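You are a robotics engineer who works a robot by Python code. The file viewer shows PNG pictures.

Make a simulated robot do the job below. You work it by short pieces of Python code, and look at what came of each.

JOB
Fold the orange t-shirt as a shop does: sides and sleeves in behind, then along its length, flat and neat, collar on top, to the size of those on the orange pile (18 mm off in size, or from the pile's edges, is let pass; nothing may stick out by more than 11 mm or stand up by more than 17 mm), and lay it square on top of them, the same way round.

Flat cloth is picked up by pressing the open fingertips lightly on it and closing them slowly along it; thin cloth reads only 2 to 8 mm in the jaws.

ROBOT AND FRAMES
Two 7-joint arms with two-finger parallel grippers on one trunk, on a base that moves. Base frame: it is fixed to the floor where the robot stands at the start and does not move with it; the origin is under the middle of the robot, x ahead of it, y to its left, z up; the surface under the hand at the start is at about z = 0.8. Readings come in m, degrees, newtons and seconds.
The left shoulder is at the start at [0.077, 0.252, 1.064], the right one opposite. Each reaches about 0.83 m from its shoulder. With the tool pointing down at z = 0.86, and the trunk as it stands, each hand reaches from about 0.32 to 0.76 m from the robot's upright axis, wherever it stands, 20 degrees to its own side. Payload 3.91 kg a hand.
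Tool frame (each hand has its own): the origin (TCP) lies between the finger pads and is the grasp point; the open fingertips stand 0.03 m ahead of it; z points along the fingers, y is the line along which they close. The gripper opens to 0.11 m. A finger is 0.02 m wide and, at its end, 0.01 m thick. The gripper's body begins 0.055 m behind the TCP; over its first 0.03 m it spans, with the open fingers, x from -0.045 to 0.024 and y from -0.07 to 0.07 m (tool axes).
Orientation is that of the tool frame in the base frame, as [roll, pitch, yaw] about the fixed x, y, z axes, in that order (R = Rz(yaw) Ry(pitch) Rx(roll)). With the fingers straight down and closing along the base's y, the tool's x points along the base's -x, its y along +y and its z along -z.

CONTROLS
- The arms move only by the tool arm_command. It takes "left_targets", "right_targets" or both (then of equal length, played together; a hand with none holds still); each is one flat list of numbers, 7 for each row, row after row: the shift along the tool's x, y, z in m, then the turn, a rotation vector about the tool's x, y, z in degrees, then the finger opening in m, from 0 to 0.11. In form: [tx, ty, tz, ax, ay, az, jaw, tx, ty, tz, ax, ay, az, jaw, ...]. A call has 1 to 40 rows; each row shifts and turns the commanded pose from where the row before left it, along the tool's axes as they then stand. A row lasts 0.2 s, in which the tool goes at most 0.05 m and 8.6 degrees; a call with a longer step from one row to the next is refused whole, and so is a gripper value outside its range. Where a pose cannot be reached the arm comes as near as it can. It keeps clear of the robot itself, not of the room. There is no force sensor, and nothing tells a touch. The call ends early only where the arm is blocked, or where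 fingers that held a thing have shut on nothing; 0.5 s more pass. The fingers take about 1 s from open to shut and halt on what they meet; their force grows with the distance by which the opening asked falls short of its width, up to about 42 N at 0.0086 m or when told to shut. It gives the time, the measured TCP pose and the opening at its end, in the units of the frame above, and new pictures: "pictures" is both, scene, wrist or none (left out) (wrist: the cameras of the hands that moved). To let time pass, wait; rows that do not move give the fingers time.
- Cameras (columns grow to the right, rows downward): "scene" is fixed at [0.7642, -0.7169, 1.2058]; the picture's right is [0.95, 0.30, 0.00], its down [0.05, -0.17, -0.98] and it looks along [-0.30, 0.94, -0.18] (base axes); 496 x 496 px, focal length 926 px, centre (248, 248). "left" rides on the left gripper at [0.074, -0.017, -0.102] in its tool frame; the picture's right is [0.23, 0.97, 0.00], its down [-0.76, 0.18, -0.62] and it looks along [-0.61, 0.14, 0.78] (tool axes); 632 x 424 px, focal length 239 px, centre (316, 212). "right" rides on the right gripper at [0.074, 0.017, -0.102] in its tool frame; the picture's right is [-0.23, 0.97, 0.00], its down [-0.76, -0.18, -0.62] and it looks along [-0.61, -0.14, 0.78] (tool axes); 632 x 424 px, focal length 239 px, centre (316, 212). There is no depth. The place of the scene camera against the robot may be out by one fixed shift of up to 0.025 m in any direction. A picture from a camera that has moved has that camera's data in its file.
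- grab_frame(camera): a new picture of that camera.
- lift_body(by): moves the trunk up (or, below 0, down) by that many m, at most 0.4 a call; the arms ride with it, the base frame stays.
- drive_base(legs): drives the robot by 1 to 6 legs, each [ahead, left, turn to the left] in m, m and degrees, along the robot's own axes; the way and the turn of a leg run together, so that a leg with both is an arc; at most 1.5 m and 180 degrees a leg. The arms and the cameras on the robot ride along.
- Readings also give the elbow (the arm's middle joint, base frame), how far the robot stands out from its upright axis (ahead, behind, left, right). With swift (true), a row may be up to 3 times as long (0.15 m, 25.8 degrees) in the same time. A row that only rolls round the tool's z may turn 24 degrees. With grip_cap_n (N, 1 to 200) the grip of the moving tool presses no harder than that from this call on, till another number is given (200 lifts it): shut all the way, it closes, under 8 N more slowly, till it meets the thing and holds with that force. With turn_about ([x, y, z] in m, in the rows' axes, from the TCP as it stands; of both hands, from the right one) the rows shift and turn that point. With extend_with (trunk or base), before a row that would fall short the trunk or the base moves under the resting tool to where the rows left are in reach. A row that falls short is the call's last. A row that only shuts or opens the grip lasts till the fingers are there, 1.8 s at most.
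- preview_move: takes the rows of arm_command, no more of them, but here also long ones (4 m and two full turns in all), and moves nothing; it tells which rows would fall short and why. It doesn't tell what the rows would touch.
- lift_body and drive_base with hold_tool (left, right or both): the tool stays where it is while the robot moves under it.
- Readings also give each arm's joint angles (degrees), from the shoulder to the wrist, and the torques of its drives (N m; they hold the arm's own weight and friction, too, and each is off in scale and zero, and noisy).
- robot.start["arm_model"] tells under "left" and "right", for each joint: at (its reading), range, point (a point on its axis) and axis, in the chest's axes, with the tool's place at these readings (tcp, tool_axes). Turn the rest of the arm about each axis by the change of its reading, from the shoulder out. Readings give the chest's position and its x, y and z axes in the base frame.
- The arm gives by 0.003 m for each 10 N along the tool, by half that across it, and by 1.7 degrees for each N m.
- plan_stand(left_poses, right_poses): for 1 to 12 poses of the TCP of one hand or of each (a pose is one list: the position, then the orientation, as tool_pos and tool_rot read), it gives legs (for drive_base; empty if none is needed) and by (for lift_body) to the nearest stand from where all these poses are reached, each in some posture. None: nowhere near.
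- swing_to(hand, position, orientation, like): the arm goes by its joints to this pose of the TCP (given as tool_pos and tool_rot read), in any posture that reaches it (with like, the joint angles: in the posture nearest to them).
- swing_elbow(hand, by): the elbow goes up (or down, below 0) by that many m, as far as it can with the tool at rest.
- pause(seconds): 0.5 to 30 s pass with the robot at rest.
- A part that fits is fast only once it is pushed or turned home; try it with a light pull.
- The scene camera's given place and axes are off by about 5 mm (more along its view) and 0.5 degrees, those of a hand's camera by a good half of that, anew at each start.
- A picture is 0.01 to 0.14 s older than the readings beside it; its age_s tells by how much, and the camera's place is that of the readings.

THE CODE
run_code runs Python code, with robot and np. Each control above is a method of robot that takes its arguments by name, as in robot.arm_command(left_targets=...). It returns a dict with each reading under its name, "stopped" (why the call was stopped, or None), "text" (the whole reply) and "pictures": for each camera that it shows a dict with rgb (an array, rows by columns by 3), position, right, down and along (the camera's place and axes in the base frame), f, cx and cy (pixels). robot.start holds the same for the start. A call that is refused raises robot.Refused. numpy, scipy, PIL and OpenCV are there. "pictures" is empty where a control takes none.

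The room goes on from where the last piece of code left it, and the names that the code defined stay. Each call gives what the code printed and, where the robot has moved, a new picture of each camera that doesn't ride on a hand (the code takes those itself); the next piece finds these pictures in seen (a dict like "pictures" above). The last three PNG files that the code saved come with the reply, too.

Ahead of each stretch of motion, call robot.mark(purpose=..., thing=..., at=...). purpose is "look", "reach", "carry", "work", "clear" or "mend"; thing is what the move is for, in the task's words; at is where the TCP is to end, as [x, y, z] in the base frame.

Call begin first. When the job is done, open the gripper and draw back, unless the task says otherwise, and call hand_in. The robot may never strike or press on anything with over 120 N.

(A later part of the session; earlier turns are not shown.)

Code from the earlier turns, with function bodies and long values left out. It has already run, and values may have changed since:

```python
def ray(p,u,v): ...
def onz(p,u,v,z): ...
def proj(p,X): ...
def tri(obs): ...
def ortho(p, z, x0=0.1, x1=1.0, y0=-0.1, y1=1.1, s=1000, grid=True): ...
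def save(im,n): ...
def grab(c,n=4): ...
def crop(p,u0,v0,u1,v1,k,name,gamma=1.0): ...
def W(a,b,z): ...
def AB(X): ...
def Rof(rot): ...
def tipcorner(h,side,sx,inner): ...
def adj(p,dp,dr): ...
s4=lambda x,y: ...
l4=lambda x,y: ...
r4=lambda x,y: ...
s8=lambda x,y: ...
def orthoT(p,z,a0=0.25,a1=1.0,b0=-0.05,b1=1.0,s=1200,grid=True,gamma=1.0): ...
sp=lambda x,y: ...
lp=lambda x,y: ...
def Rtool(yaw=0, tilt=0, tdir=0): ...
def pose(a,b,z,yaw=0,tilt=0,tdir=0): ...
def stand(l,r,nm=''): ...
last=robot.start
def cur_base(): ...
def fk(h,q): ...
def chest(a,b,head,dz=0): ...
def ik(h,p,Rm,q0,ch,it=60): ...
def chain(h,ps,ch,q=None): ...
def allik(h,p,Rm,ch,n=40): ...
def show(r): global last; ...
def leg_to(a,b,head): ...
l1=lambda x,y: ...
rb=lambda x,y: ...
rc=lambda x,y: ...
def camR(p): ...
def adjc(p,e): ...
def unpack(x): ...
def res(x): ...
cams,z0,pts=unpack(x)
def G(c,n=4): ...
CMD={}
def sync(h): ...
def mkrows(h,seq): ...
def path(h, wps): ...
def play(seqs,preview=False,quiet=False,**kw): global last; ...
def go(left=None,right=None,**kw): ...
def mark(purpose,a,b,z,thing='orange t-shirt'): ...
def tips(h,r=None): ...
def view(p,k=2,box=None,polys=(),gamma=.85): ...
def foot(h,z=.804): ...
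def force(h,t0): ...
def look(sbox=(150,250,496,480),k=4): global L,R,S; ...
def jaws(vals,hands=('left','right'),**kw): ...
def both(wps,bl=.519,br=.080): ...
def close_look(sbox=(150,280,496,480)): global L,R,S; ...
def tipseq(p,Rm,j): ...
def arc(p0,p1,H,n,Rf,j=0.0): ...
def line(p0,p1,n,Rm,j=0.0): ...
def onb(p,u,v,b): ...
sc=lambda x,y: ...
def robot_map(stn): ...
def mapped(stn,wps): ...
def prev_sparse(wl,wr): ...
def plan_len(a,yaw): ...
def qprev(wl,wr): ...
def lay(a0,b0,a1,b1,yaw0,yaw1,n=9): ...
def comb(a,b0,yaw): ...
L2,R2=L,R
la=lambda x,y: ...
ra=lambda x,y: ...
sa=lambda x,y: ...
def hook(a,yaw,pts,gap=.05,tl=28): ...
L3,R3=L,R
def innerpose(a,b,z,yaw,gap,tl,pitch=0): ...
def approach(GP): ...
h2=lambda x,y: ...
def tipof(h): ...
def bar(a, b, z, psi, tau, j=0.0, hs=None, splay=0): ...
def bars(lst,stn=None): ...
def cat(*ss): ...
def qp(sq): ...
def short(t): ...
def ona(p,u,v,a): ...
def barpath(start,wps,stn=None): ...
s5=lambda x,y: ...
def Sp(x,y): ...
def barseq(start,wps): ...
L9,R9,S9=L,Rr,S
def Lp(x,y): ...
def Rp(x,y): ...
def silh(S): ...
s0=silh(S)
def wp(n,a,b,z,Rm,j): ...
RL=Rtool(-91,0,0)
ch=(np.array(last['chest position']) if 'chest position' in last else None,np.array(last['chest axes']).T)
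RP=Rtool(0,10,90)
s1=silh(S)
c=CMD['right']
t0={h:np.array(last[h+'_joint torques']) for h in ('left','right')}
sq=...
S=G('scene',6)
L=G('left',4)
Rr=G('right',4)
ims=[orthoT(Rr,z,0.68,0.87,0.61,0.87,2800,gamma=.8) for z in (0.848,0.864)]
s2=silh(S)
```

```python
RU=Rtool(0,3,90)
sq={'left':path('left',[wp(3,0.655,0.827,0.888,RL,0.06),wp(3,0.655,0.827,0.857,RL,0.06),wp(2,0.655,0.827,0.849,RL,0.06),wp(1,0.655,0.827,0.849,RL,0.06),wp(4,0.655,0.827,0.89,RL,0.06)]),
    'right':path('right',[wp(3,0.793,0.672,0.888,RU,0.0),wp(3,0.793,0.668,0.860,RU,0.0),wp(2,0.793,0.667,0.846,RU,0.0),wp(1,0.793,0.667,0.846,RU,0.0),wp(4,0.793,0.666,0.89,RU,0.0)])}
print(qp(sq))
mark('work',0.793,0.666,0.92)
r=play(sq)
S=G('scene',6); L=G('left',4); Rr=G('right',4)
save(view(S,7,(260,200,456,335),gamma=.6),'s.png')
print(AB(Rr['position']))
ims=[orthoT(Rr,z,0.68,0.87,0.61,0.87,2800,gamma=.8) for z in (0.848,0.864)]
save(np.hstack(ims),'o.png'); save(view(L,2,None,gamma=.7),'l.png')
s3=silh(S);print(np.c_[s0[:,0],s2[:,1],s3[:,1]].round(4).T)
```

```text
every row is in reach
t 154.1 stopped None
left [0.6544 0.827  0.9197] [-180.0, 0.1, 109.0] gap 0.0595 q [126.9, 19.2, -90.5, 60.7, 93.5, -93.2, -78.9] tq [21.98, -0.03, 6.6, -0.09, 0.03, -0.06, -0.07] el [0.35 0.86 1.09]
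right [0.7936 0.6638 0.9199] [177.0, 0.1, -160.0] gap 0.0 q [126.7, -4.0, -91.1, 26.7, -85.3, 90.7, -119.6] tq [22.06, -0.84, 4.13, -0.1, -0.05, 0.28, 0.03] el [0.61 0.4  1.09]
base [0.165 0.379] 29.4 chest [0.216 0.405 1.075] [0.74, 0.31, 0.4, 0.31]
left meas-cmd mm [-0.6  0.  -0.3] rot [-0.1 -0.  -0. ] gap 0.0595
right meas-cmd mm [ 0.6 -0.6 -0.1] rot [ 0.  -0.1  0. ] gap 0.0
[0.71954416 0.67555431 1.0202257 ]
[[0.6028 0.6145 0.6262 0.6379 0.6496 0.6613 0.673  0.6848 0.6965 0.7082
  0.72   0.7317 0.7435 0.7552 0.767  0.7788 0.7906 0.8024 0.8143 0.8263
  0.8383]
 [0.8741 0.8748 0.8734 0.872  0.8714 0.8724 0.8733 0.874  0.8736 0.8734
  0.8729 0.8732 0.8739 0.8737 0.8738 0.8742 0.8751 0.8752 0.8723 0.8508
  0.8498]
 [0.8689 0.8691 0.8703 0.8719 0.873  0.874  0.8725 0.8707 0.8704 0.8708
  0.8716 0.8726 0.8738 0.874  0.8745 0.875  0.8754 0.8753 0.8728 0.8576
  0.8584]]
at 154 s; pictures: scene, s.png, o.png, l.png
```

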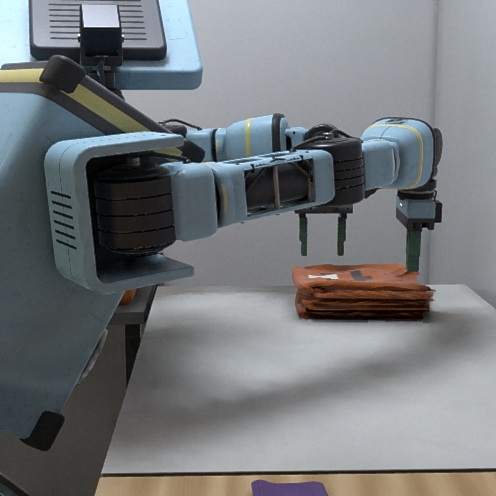

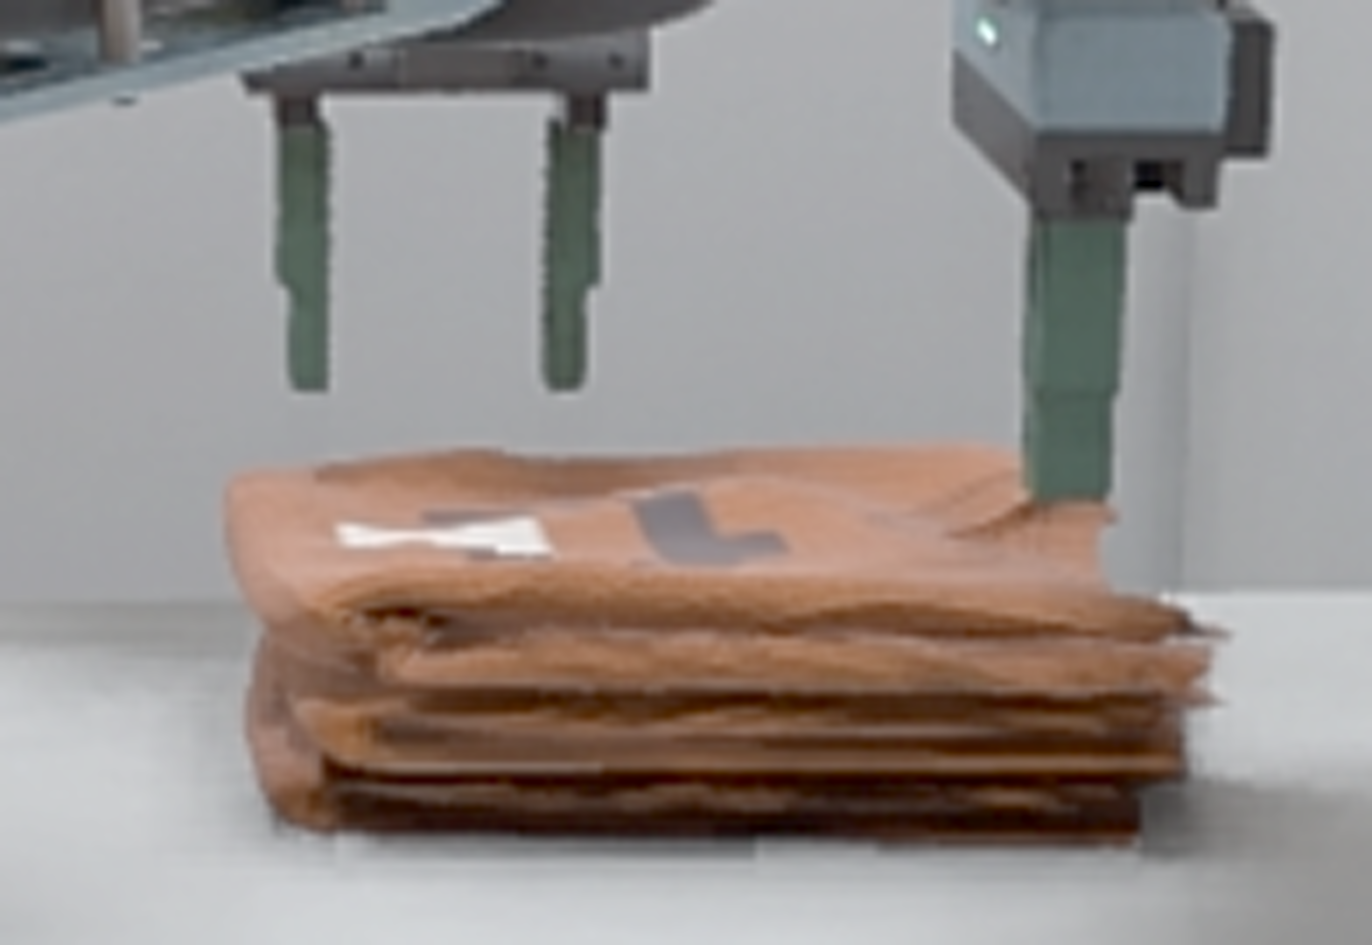

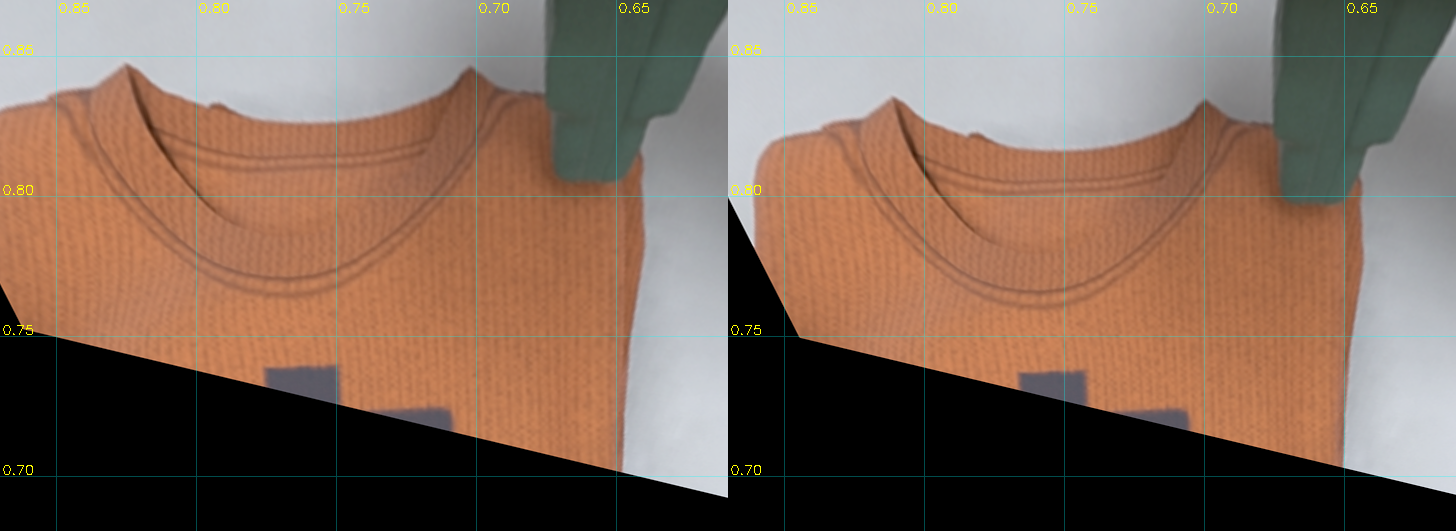

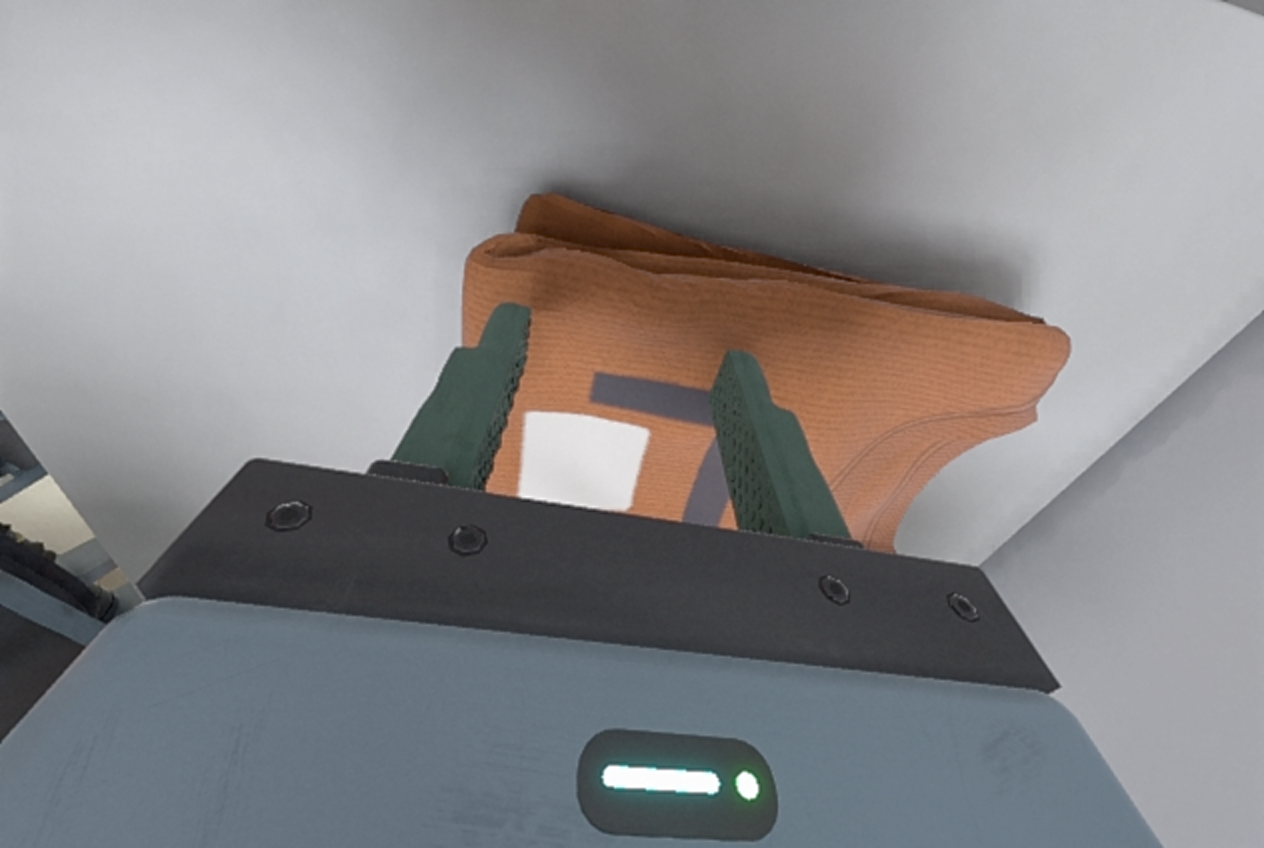

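```python
L12,R12,S12=L,Rr,S
def vis(p):
    X=np.array([W(a,b,0.835) for a in (0.6,0.83) for b in (0.65,0.85)])
    uv=proj(p,X);d=(X-p['position'])@p['along'];h,w=p['rgb'].shape[:2]
    return int(((d>0)&(uv[:,0]>0)&(uv[:,0]<w)&(uv[:,1]>0)&(uv[:,1]<h)).sum())
for k,v in list(globals().items()):
    if isinstance(v,dict) and 'rgb' in v: print(k,v['rgb'].shape[:2],AB(np.array(v['position'])).round(2),vis(v))
    elif isinstance(v,dict) and any(isinstance(x,dict) and 'rgb' in x for x in v.values()): print('dict',k,[(kk,AB(np.array(x['position'])).round(2).tolist(),vis(x)) for kk,x in v.items() if isinstance(x,dict) and 'rgb' in x])
```

```text
dict seen [('scene', [0.47, -0.94, 1.21], 4)]
dict P [('scene', [0.47, -0.94, 1.21], 4), ('left', [0.36, 0.29, 1.19], 3), ('right', [0.35, -0.06, 1.21], 0)]
S (496, 496) [ 0.46 -0.94  1.21] 4
L (424, 632) [0.64 0.9  1.02] 4
R (424, 632) [0.5  0.61 0.93] 4
S0 (496, 496) [ 0.47 -0.94  1.21] 4
L0 (424, 632) [0.36 0.29 1.19] 3
R0 (424, 632) [ 0.35 -0.06  1.21] 0
dict cams0 [('S', [0.47, -0.94, 1.21], 4), ('L', [0.36, 0.29, 1.19], 3), ('R', [0.35, -0.06, 1.21], 0), ('L1', [0.31, 0.69, 1.19], 4), ('R1', [0.42, 0.37, 1.21], 3)]
dict cams [('S', [0.46, -0.94, 1.21], 4), ('L', [0.36, 0.29, 1.19], 3), ('R', [0.35, -0.06, 1.2], 0), ('L1', [0.31, 0.69, 1.19], 4), ('R1', [0.42, 0.37, 1.2], 3)]
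Sc (496, 496) [ 0.45 -0.93  1.21] 4
Lc (424, 632) [0.36 0.29 1.19] 3
Rc (424, 632) [ 0.35 -0.06  1.2 ] 0
L1 (424, 632) [0.31 0.69 1.19] 4
R1 (424, 632) [0.42 0.37 1.21] 3
L2 (424, 632) [0.88 0.57 1.03] 3
R2 (424, 632) [0.58 0.59 1.03] 3
L3 (424, 632) [0.88 0.55 1.01] 4
R3 (424, 632) [0.6  0.56 1.01] 3
Sx (496, 496) [ 0.46 -0.94  1.21] 4
Rr (424, 632) [0.72 0.68 1.02] 2
L9 (424, 632) [0.48 0.9  1.02] 4
R9 (424, 632) [0.48 0.61 1.02] 4
S9 (496, 496) [ 0.46 -0.94  1.21] 4
L10 (424, 632) [0.67 0.9  1.04] 4
R10 (424, 632) [0.56 0.6  1.01] 4
R11 (424, 632) [0.74 0.61 1.02] 2
L11 (424, 632) [0.67 0.9  1.04] 4
L12 (424, 632) [0.64 0.9  1.02] 4
R12 (424, 632) [0.72 0.68 1.02] 2
S12 (496, 496) [ 0.46 -0.94  1.21] 4
at 154 s; pictures: none, as the robot has not moved
```

```python
ims=[orthoT(p,0.829,0.57,0.88,0.61,0.88,2600,gamma=.7) for p in (cams['L1'],L3)]
save(np.hstack(ims),'o.png')
ims=[orthoT(p,0.829,0.57,0.88,0.61,0.88,2600,gamma=.7) for p in (L2,R3)]
save(np.hstack(ims),'o2.png')
ims=[orthoT(L12,z,0.58,0.87,0.72,0.88,3400,gamma=.7) for z in (0.829,0.846)]
save(np.hstack(ims),'o3.png')
```

```text
at 154 s; pictures: o.png, o2.png, o3.png
```

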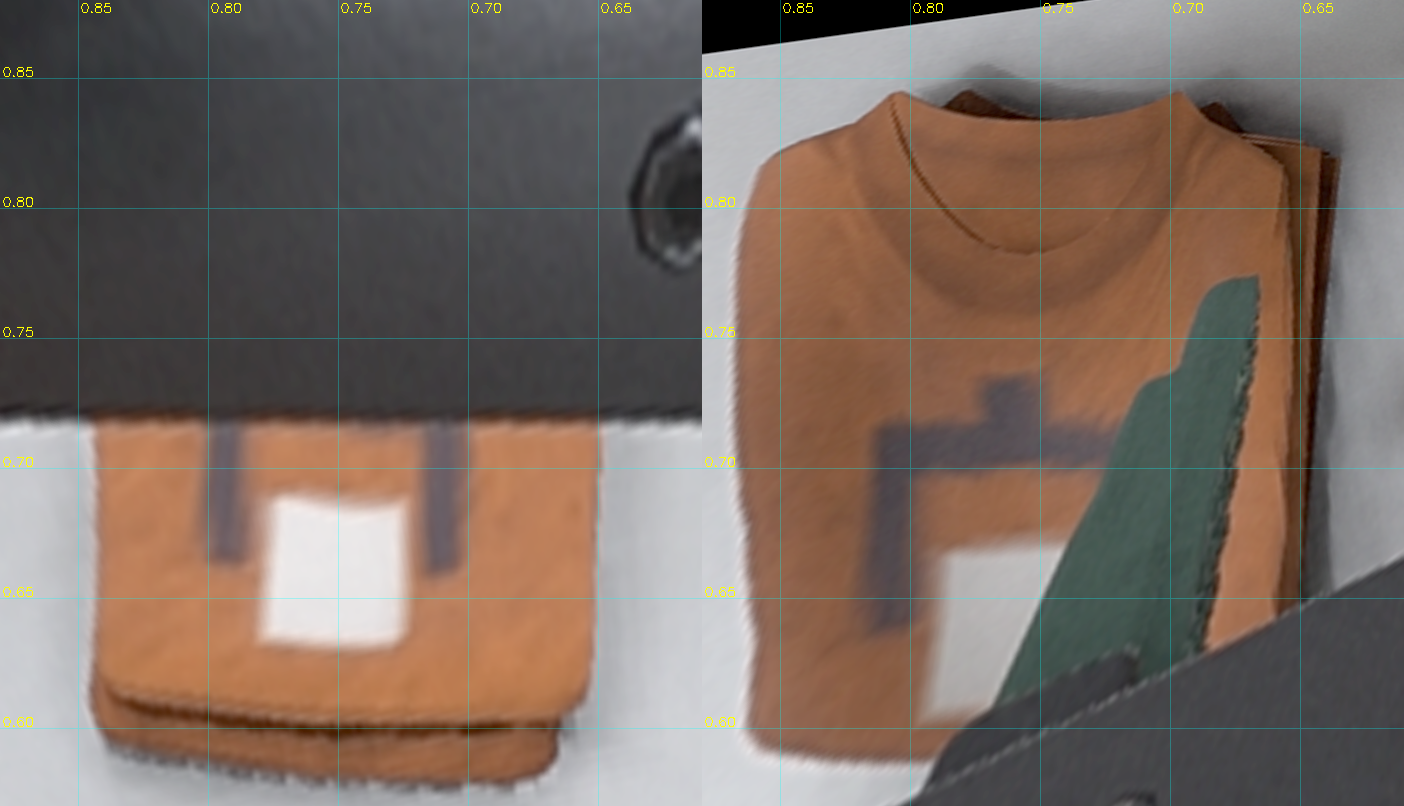

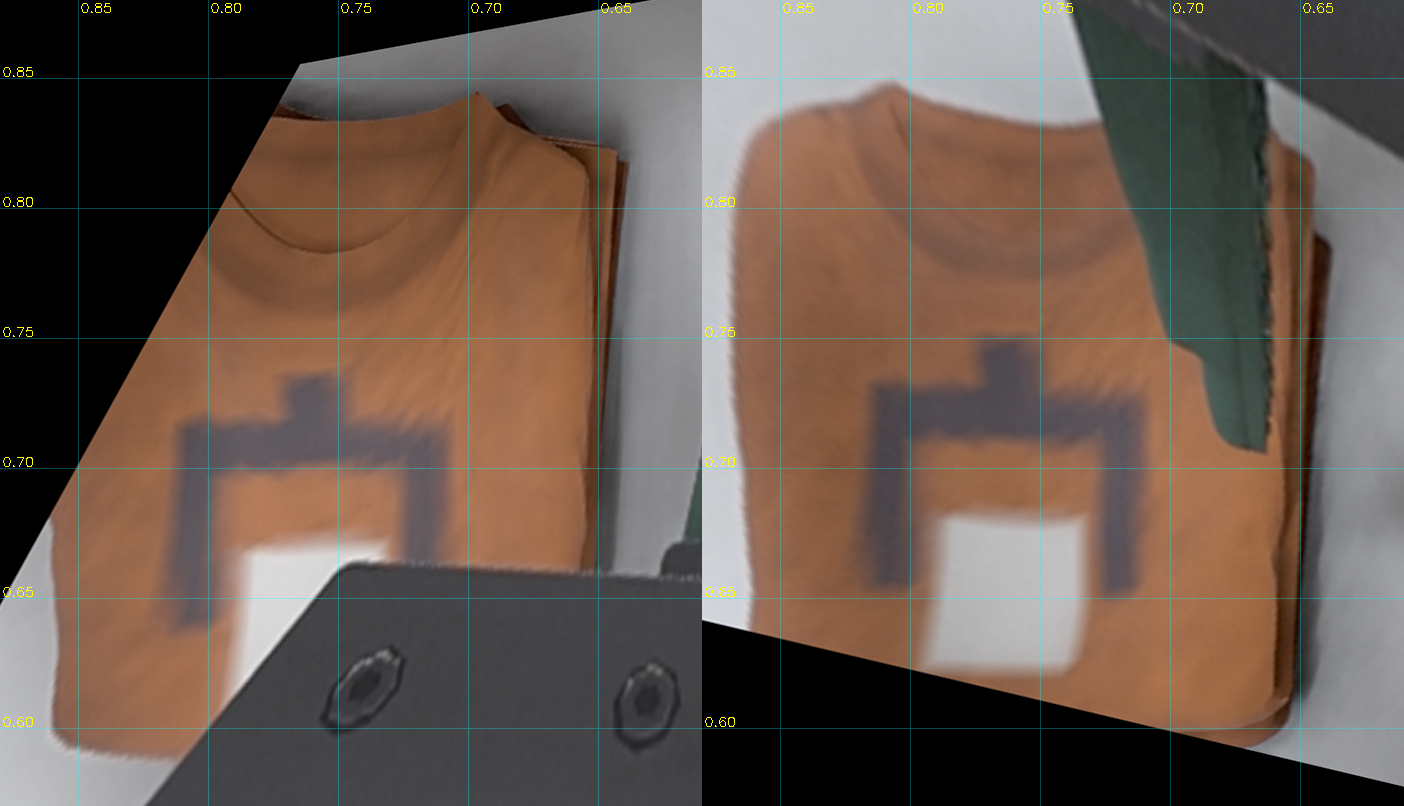

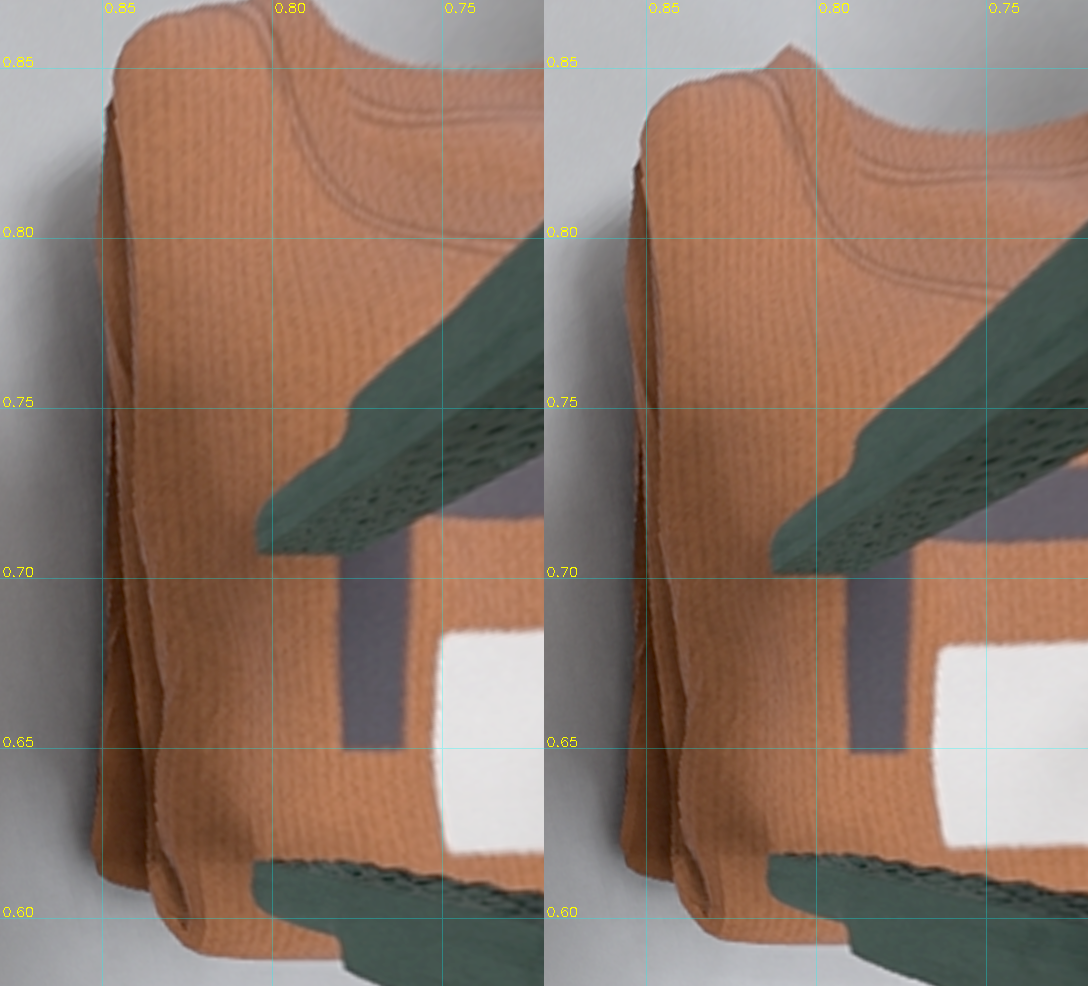

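```python
for tl in (28,33,38):
    RT=Rtool(-91,tl,-1)
    sq={'left':path('left',[wp(6,0.785,0.874,0.888,RT,0.0),wp(3,0.795,0.874,0.8445,RT,0.0)]),
        'right':path('right',[wp(4,0.712,0.668,0.888,RU,0.0),wp(3,0.712,0.667,0.858,RU,0.0),wp(2,0.712,0.667,0.847,RU,0.0)])}
    c=CMD['left'];CMD['left']=list(sq['left'][-1]);sq['left']+=path('left',[wp(5,0.795,0.852,0.8445,RT,0.0)]);CMD['left']=c
    sq['right']+= [sq['right'][-1]]*(len(sq['left'])-len(sq['right']))
    print(tl,qp(sq))
    q,e,er,el=ik('left',sq['left'][8][0],RT,last['left_joint angles'],ch);print(q.round(),round(e,4),el.round(2))
```

```text
28 every row is in reach
[118.   7. -82.  30.  86. -62. -99.] 0.0 [0.39 0.81 1.04]
33 every row is in reach
[116.  14. -83.  42.  83. -57. -93.] 0.0 [0.37 0.84 1.03]
38 every row is in reach
[115.  18. -83.  50.  81. -51. -89.] 0.0 [0.35 0.86 1.03]
at 154 s; pictures: scene
```

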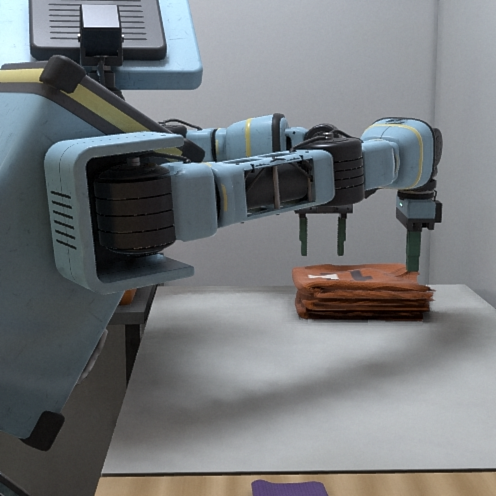

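```python
RT=Rtool(-91,28,-1)
sq={'left':path('left',[wp(6,0.785,0.874,0.89,RT,0.0),wp(3,0.795,0.874,0.8435,RT,0.0)]),
    'right':path('right',[wp(4,0.712,0.668,0.888,RU,0.0),wp(3,0.712,0.667,0.858,RU,0.0),wp(2,0.712,0.667,0.847,RU,0.0)])}
c=CMD['left'];CMD['left']=list(sq['left'][-1]);sq['left']+=path('left',[wp(5,0.795,0.852,0.8435,RT,0.0)]);CMD['left']=c
sq['right']+= [sq['right'][-1]]*(len(sq['left'])-len(sq['right']))
print(qp(sq))
mark('work',0.781,0.852,0.87)
r=play(sq)
S=G('scene',6); L=G('left',4); Rr=G('right',4)
save(view(S,7,(260,200,456,335),gamma=.6),'s.png')
save(view(L,2,None,gamma=.7),'l.png'); save(view(Rr,2,None,gamma=.7),'r.png')
```

```text
every row is in reach
t 157.5 stopped None
left [0.7802 0.8533 0.8708] [151.9, -0.1, 109.1] gap 0.0 q [119.2, 9.3, -88.4, 37.5, 88.4, -60.3, -92.5] tq [22.26, -1.2, 5.01, 0.99, 0.45, 0.18, -0.11] el [0.38 0.82 1.05]
right [0.7122 0.6656 0.8792] [176.7, 0.2, -160.0] gap 0.0 q [123.8, 6.4, -92.3, 60.8, -87.3, 85.7, -96.1] tq [17.53, -0.97, 6.05, 0.41, 0.06, 0.16, 0.04] el [0.65 0.35 1.07]
base [0.165 0.379] 29.4 chest [0.216 0.405 1.075] [0.8, 0.31, 0.34, 0.33]
left meas-cmd mm [-0.7  1.1  0.8] rot [ 0.1 -0.1  0.1] gap 0.0
right meas-cmd mm [0.2 0.1 2.2] rot [ 0.4 -0.1  0. ] gap 0.0
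at 158 s; pictures: scene, s.png, l.png, r.png
```

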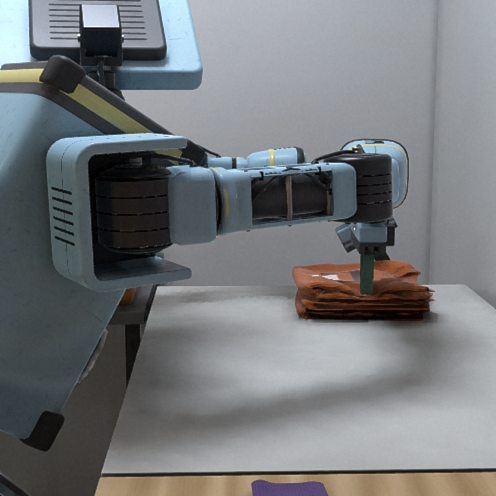

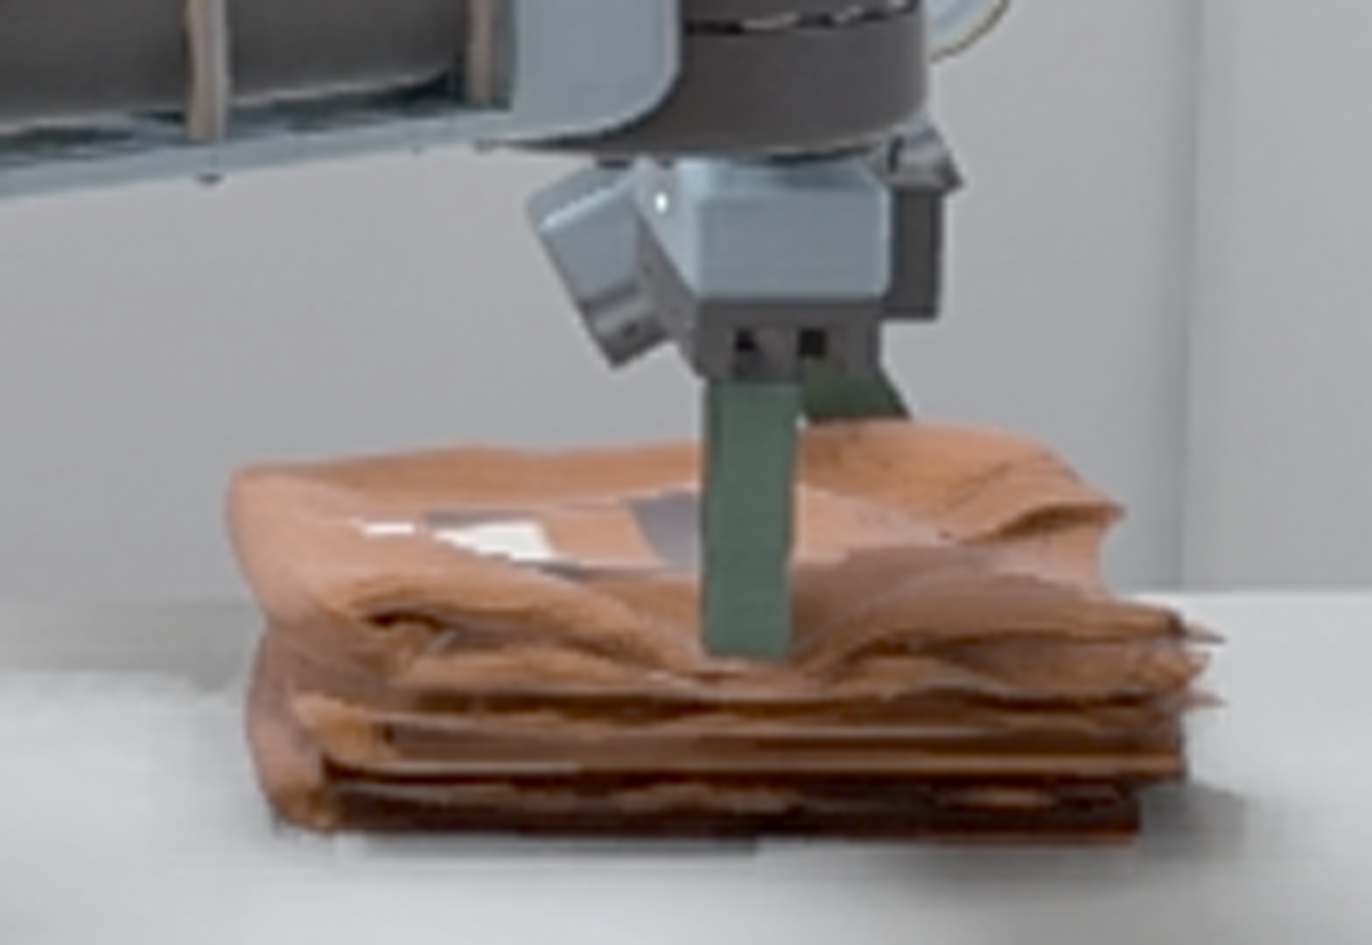

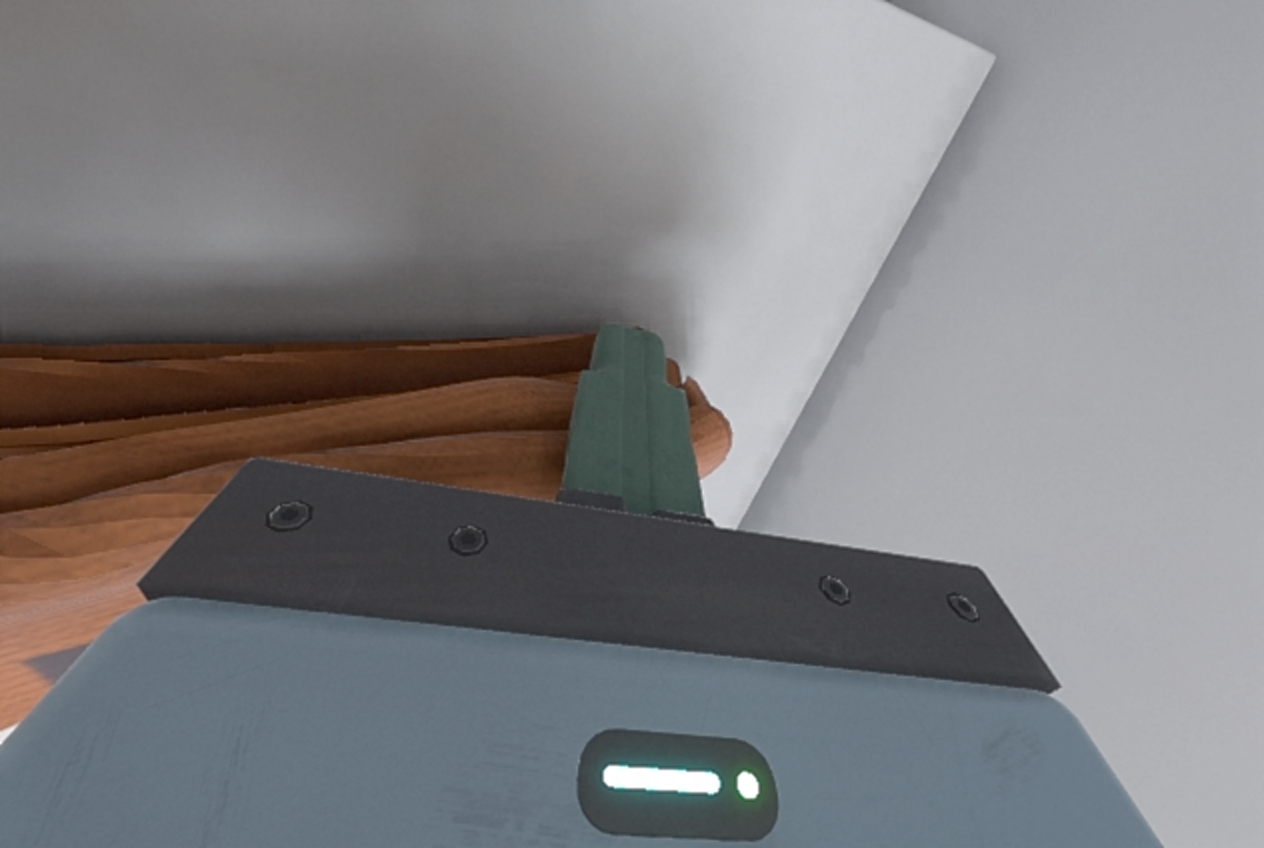

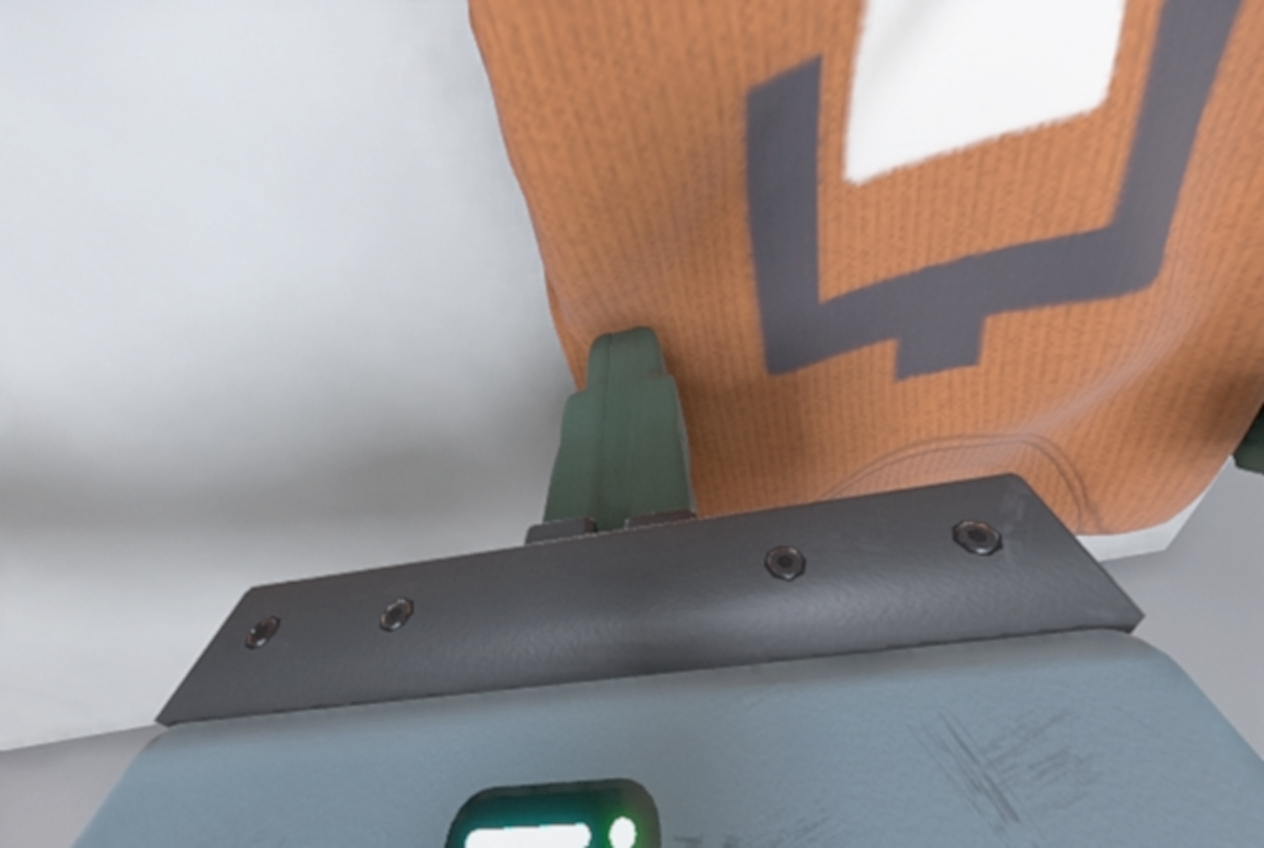

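```python
sq={'left':path('left',[wp(2,0.795,0.866,0.846,RT,0.0),wp(3,0.797,0.864,0.895,RT,0.0),wp(3,0.80,0.828,0.90,RT,0.0)]),
    'right':path('right',[wp(4,0.712,0.667,0.888,RU,0.0),wp(4,0.715,0.635,0.915,RU,0.0)])}
print(qp(sq))
mark('reach',0.786,0.828,0.927)
r=play(sq)
S=G('scene',6); L=G('left',4); Rr=G('right',4);S13,L13,R13=S,L,Rr
save(view(S,7,(260,200,456,335),gamma=.6),'s.png')
print(AB(Rr['position']),AB(L['position']))
ims=[orthoT(Rr,z,0.60,0.87,0.61,0.87,2800,gamma=.8) for z in (0.846,0.864)]
save(np.hstack(ims),'o.png')
ims=[orthoT(L,z,0.58,0.87,0.72,0.88,3400,gamma=.7) for z in (0.846,0.864)]
save(np.hstack(ims),'o3.png')
s4=silh(S);print(np.c_[s0[:,0],s3[:,1],s4[:,1]].round(4).T)
```

```text
every row is in reach
t 159.9 stopped None
left [0.7851 0.8288 0.9265] [152.0, 0.0, 109.0] gap 0.0 q [123.5, 8.1, -85.8, 39.8, 86.9, -66.0, -88.7] tq [23.22, 0.46, 5.22, 0.47, 0.11, 0.39, -0.15] el [0.39 0.81 1.08]
right [0.715  0.6336 0.9453] [176.8, 0.2, -160.0] gap 0.0 q [129.4, 12.3, -89.2, 68.1, -84.2, 91.6, -94.3] tq [19.78, 0.03, 7.87, -0.48, -0.07, 0.33, 0.02] el [0.66 0.32 1.11]
base [0.165 0.379] 29.4 chest [0.216 0.405 1.075] [0.8, 0.31, 0.34, 0.36]
left meas-cmd mm [-0.8  0.5  0. ] rot [-0.  0. -0.] gap 0.0
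right meas-cmd mm [0.  0.1 0.3] rot [ 0.3 -0.1  0. ] gap 0.0
[0.6408591  0.64503375 1.04572329] [0.72389917 0.90485386 1.00924718]
[[0.6028 0.6145 0.6262 0.6379 0.6496 0.6613 0.673  0.6848 0.6965 0.7082
  0.72   0.7317 0.7435 0.7552 0.767  0.7788 0.7906 0.8024 0.8143 0.8263
  0.8383]
 [0.8689 0.8691 0.8703 0.8719 0.873  0.874  0.8725 0.8707 0.8704 0.8708
  0.8716 0.8726 0.8738 0.874  0.8745 0.875  0.8754 0.8753 0.8728 0.8576
  0.8584]
 [0.8691 0.8694 0.8709 0.8725 0.8739 0.8751 0.8743 0.873  0.8735 0.874
  0.8747 0.8753 0.8761 0.8764 0.8766 0.8765 0.8762 0.875  0.8728 0.8664
  0.8581]]
at 160 s; pictures: scene, s.png, o.png, o3.png
```

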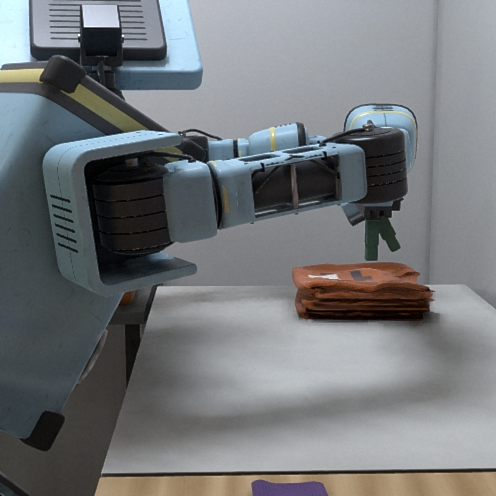

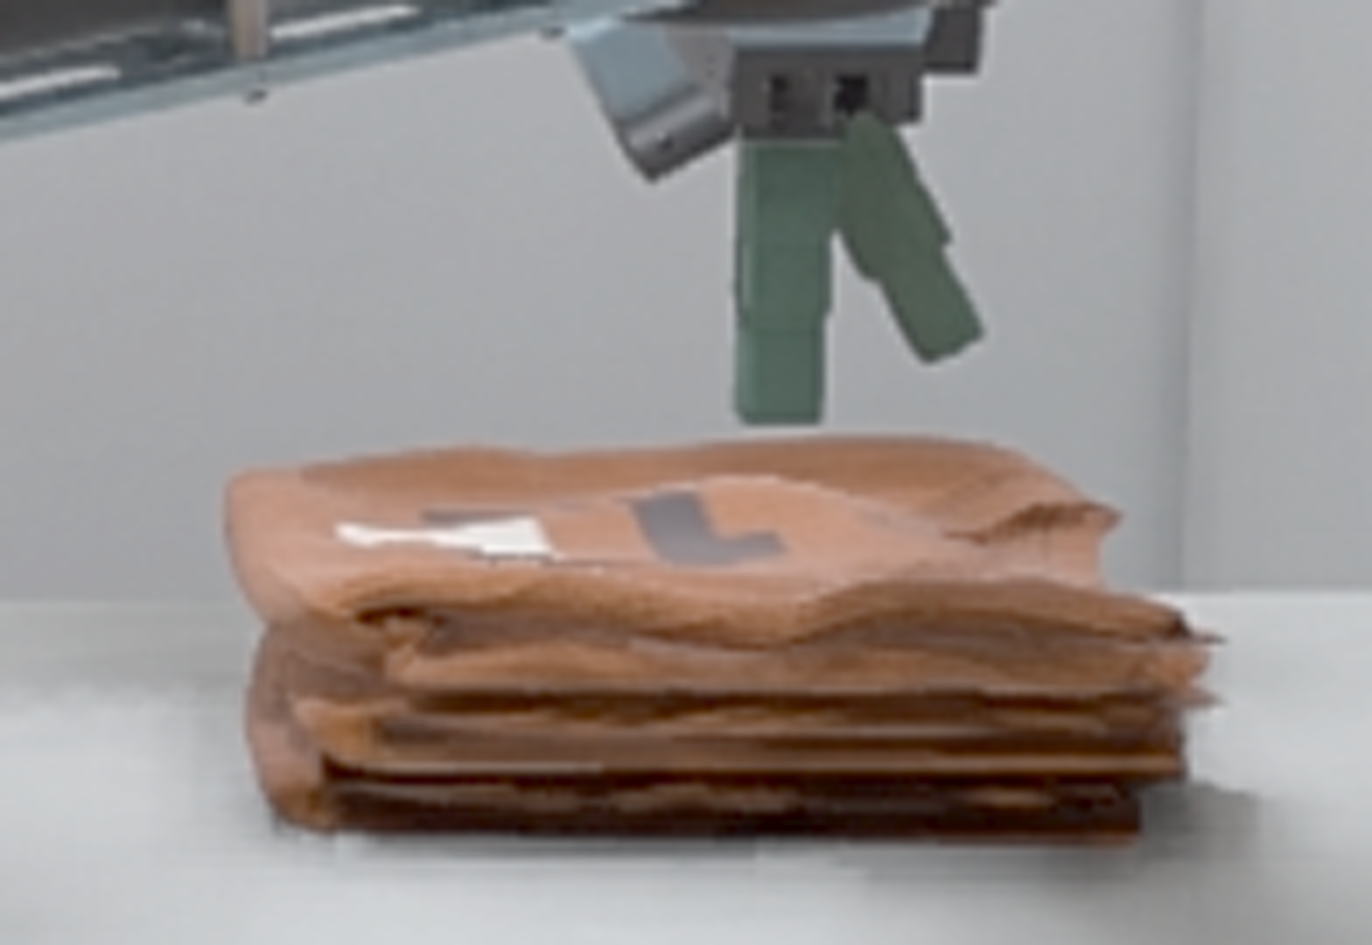

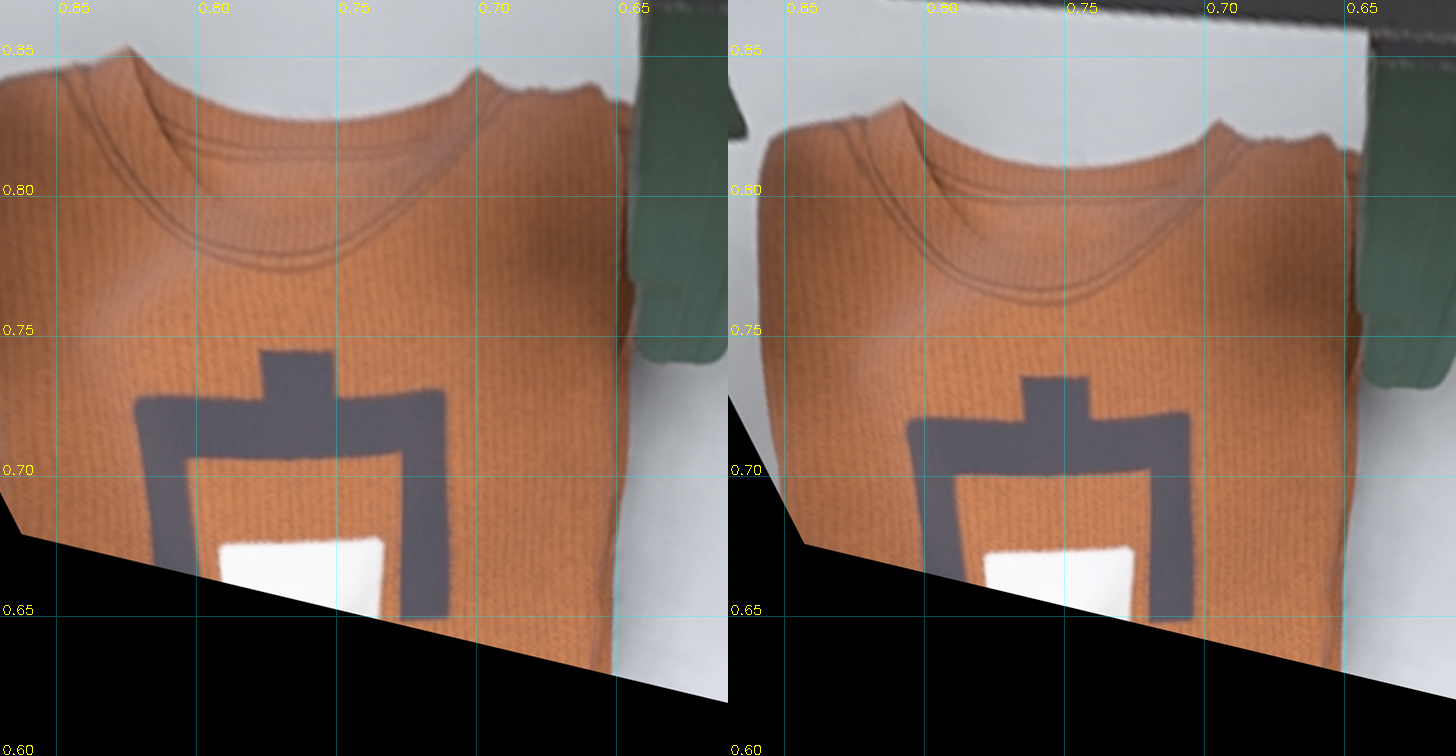

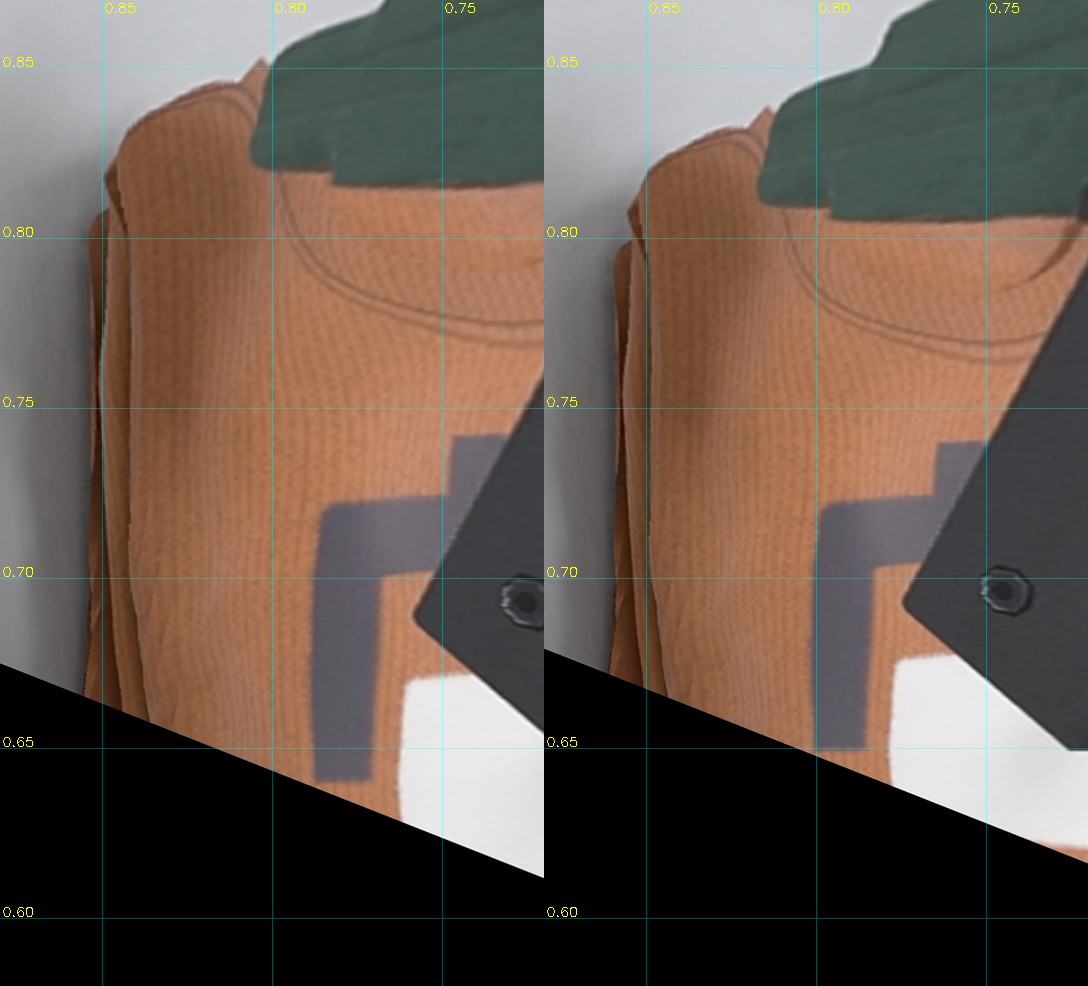

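```python
RT2=Rtool(-91,20,-1);RT3=Rtool(-91,8,-1)
sq={'left':path('left',[wp(3,0.797,0.828,0.864,RT2,0.0),wp(2,0.797,0.828,0.851,RT2,0.0),wp(1,0.797,0.828,0.851,RT2,0.0),wp(3,0.797,0.828,0.886,RT2,0.0),
     wp(3,0.743,0.829,0.886,RT3,0.0),wp(2,0.743,0.829,0.86,RT3,0.0),wp(2,0.743,0.829,0.849,RT3,0.0),wp(1,0.743,0.829,0.849,RT3,0.0),wp(4,0.743,0.829,0.895,RT3,0.0)])}
print(qp(sq))
mark('work',0.739,0.829,0.925)
r=play(sq)
S=G('scene',6); L=G('left',4); Rr=G('right',4);S14,L14,R14=S,L,Rr
save(view(S,7,(260,200,456,335),gamma=.6),'s.png')
print(AB(Rr['position']),AB(L['position']))
ims=[orthoT(Rr,z,0.60,0.87,0.61,0.87,2800,gamma=.8) for z in (0.846,0.864)]
save(np.hstack(ims),'o.png')
ims=[orthoT(L,z,0.58,0.87,0.72,0.88,3400,gamma=.7) for z in (0.846,0.864)]
save(np.hstack(ims),'o3.png')
s5=silh(S);print(np.c_[s0[:,0],s4[:,1],s5[:,1]].round(4).T)
```

```text
every row is in reach
t 164.6 stopped None
left [0.7378 0.8287 0.9267] [171.3, 0.1, 109.0] gap 0.0 q [126.2, 2.0, -87.3, 27.9, 90.2, -86.3, -94.6] tq [23.0, 0.06, 3.61, 0.13, -0.02, 0.13, -0.11] el [0.41 0.78 1.09]
right [0.7151 0.6333 0.9451] [176.8, 0.1, -160.0] gap 0.0 q [129.4, 12.2, -89.2, 68.1, -84.2, 91.7, -94.3] tq [20.21, -0.32, 7.96, -0.15, -0.05, 0.28, 0.05] el [0.66 0.32 1.11]
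base [0.165 0.379] 29.4 chest [0.216 0.405 1.074] [0.78, 0.31, 0.31, 0.36]
left meas-cmd mm [-1.  -0.3  2. ] rot [ 0.1 -0.7  0. ] gap 0.0
[0.6410123  0.64487046 1.04552336] [0.70719682 0.90436198 1.02550727]
[[0.6028 0.6145 0.6262 0.6379 0.6496 0.6613 0.673  0.6848 0.6965 0.7082
  0.72   0.7317 0.7435 0.7552 0.767  0.7788 0.7906 0.8024 0.8143 0.8263
  0.8383]
 [0.8691 0.8694 0.8709 0.8725 0.8739 0.8751 0.8743 0.873  0.8735 0.874
  0.8747 0.8753 0.8761 0.8764 0.8766 0.8765 0.8762 0.875  0.8728 0.8664
  0.8581]
 [0.8689 0.8696 0.8715 0.873  0.8743 0.8758 0.8755 0.8743 0.8738 0.8714
  0.8699 0.87   0.8714 0.8725 0.8732 0.8733 0.8731 0.8729 0.8705 0.8658
  0.8596]]
at 165 s; pictures: scene, s.png, o.png, o3.png
```

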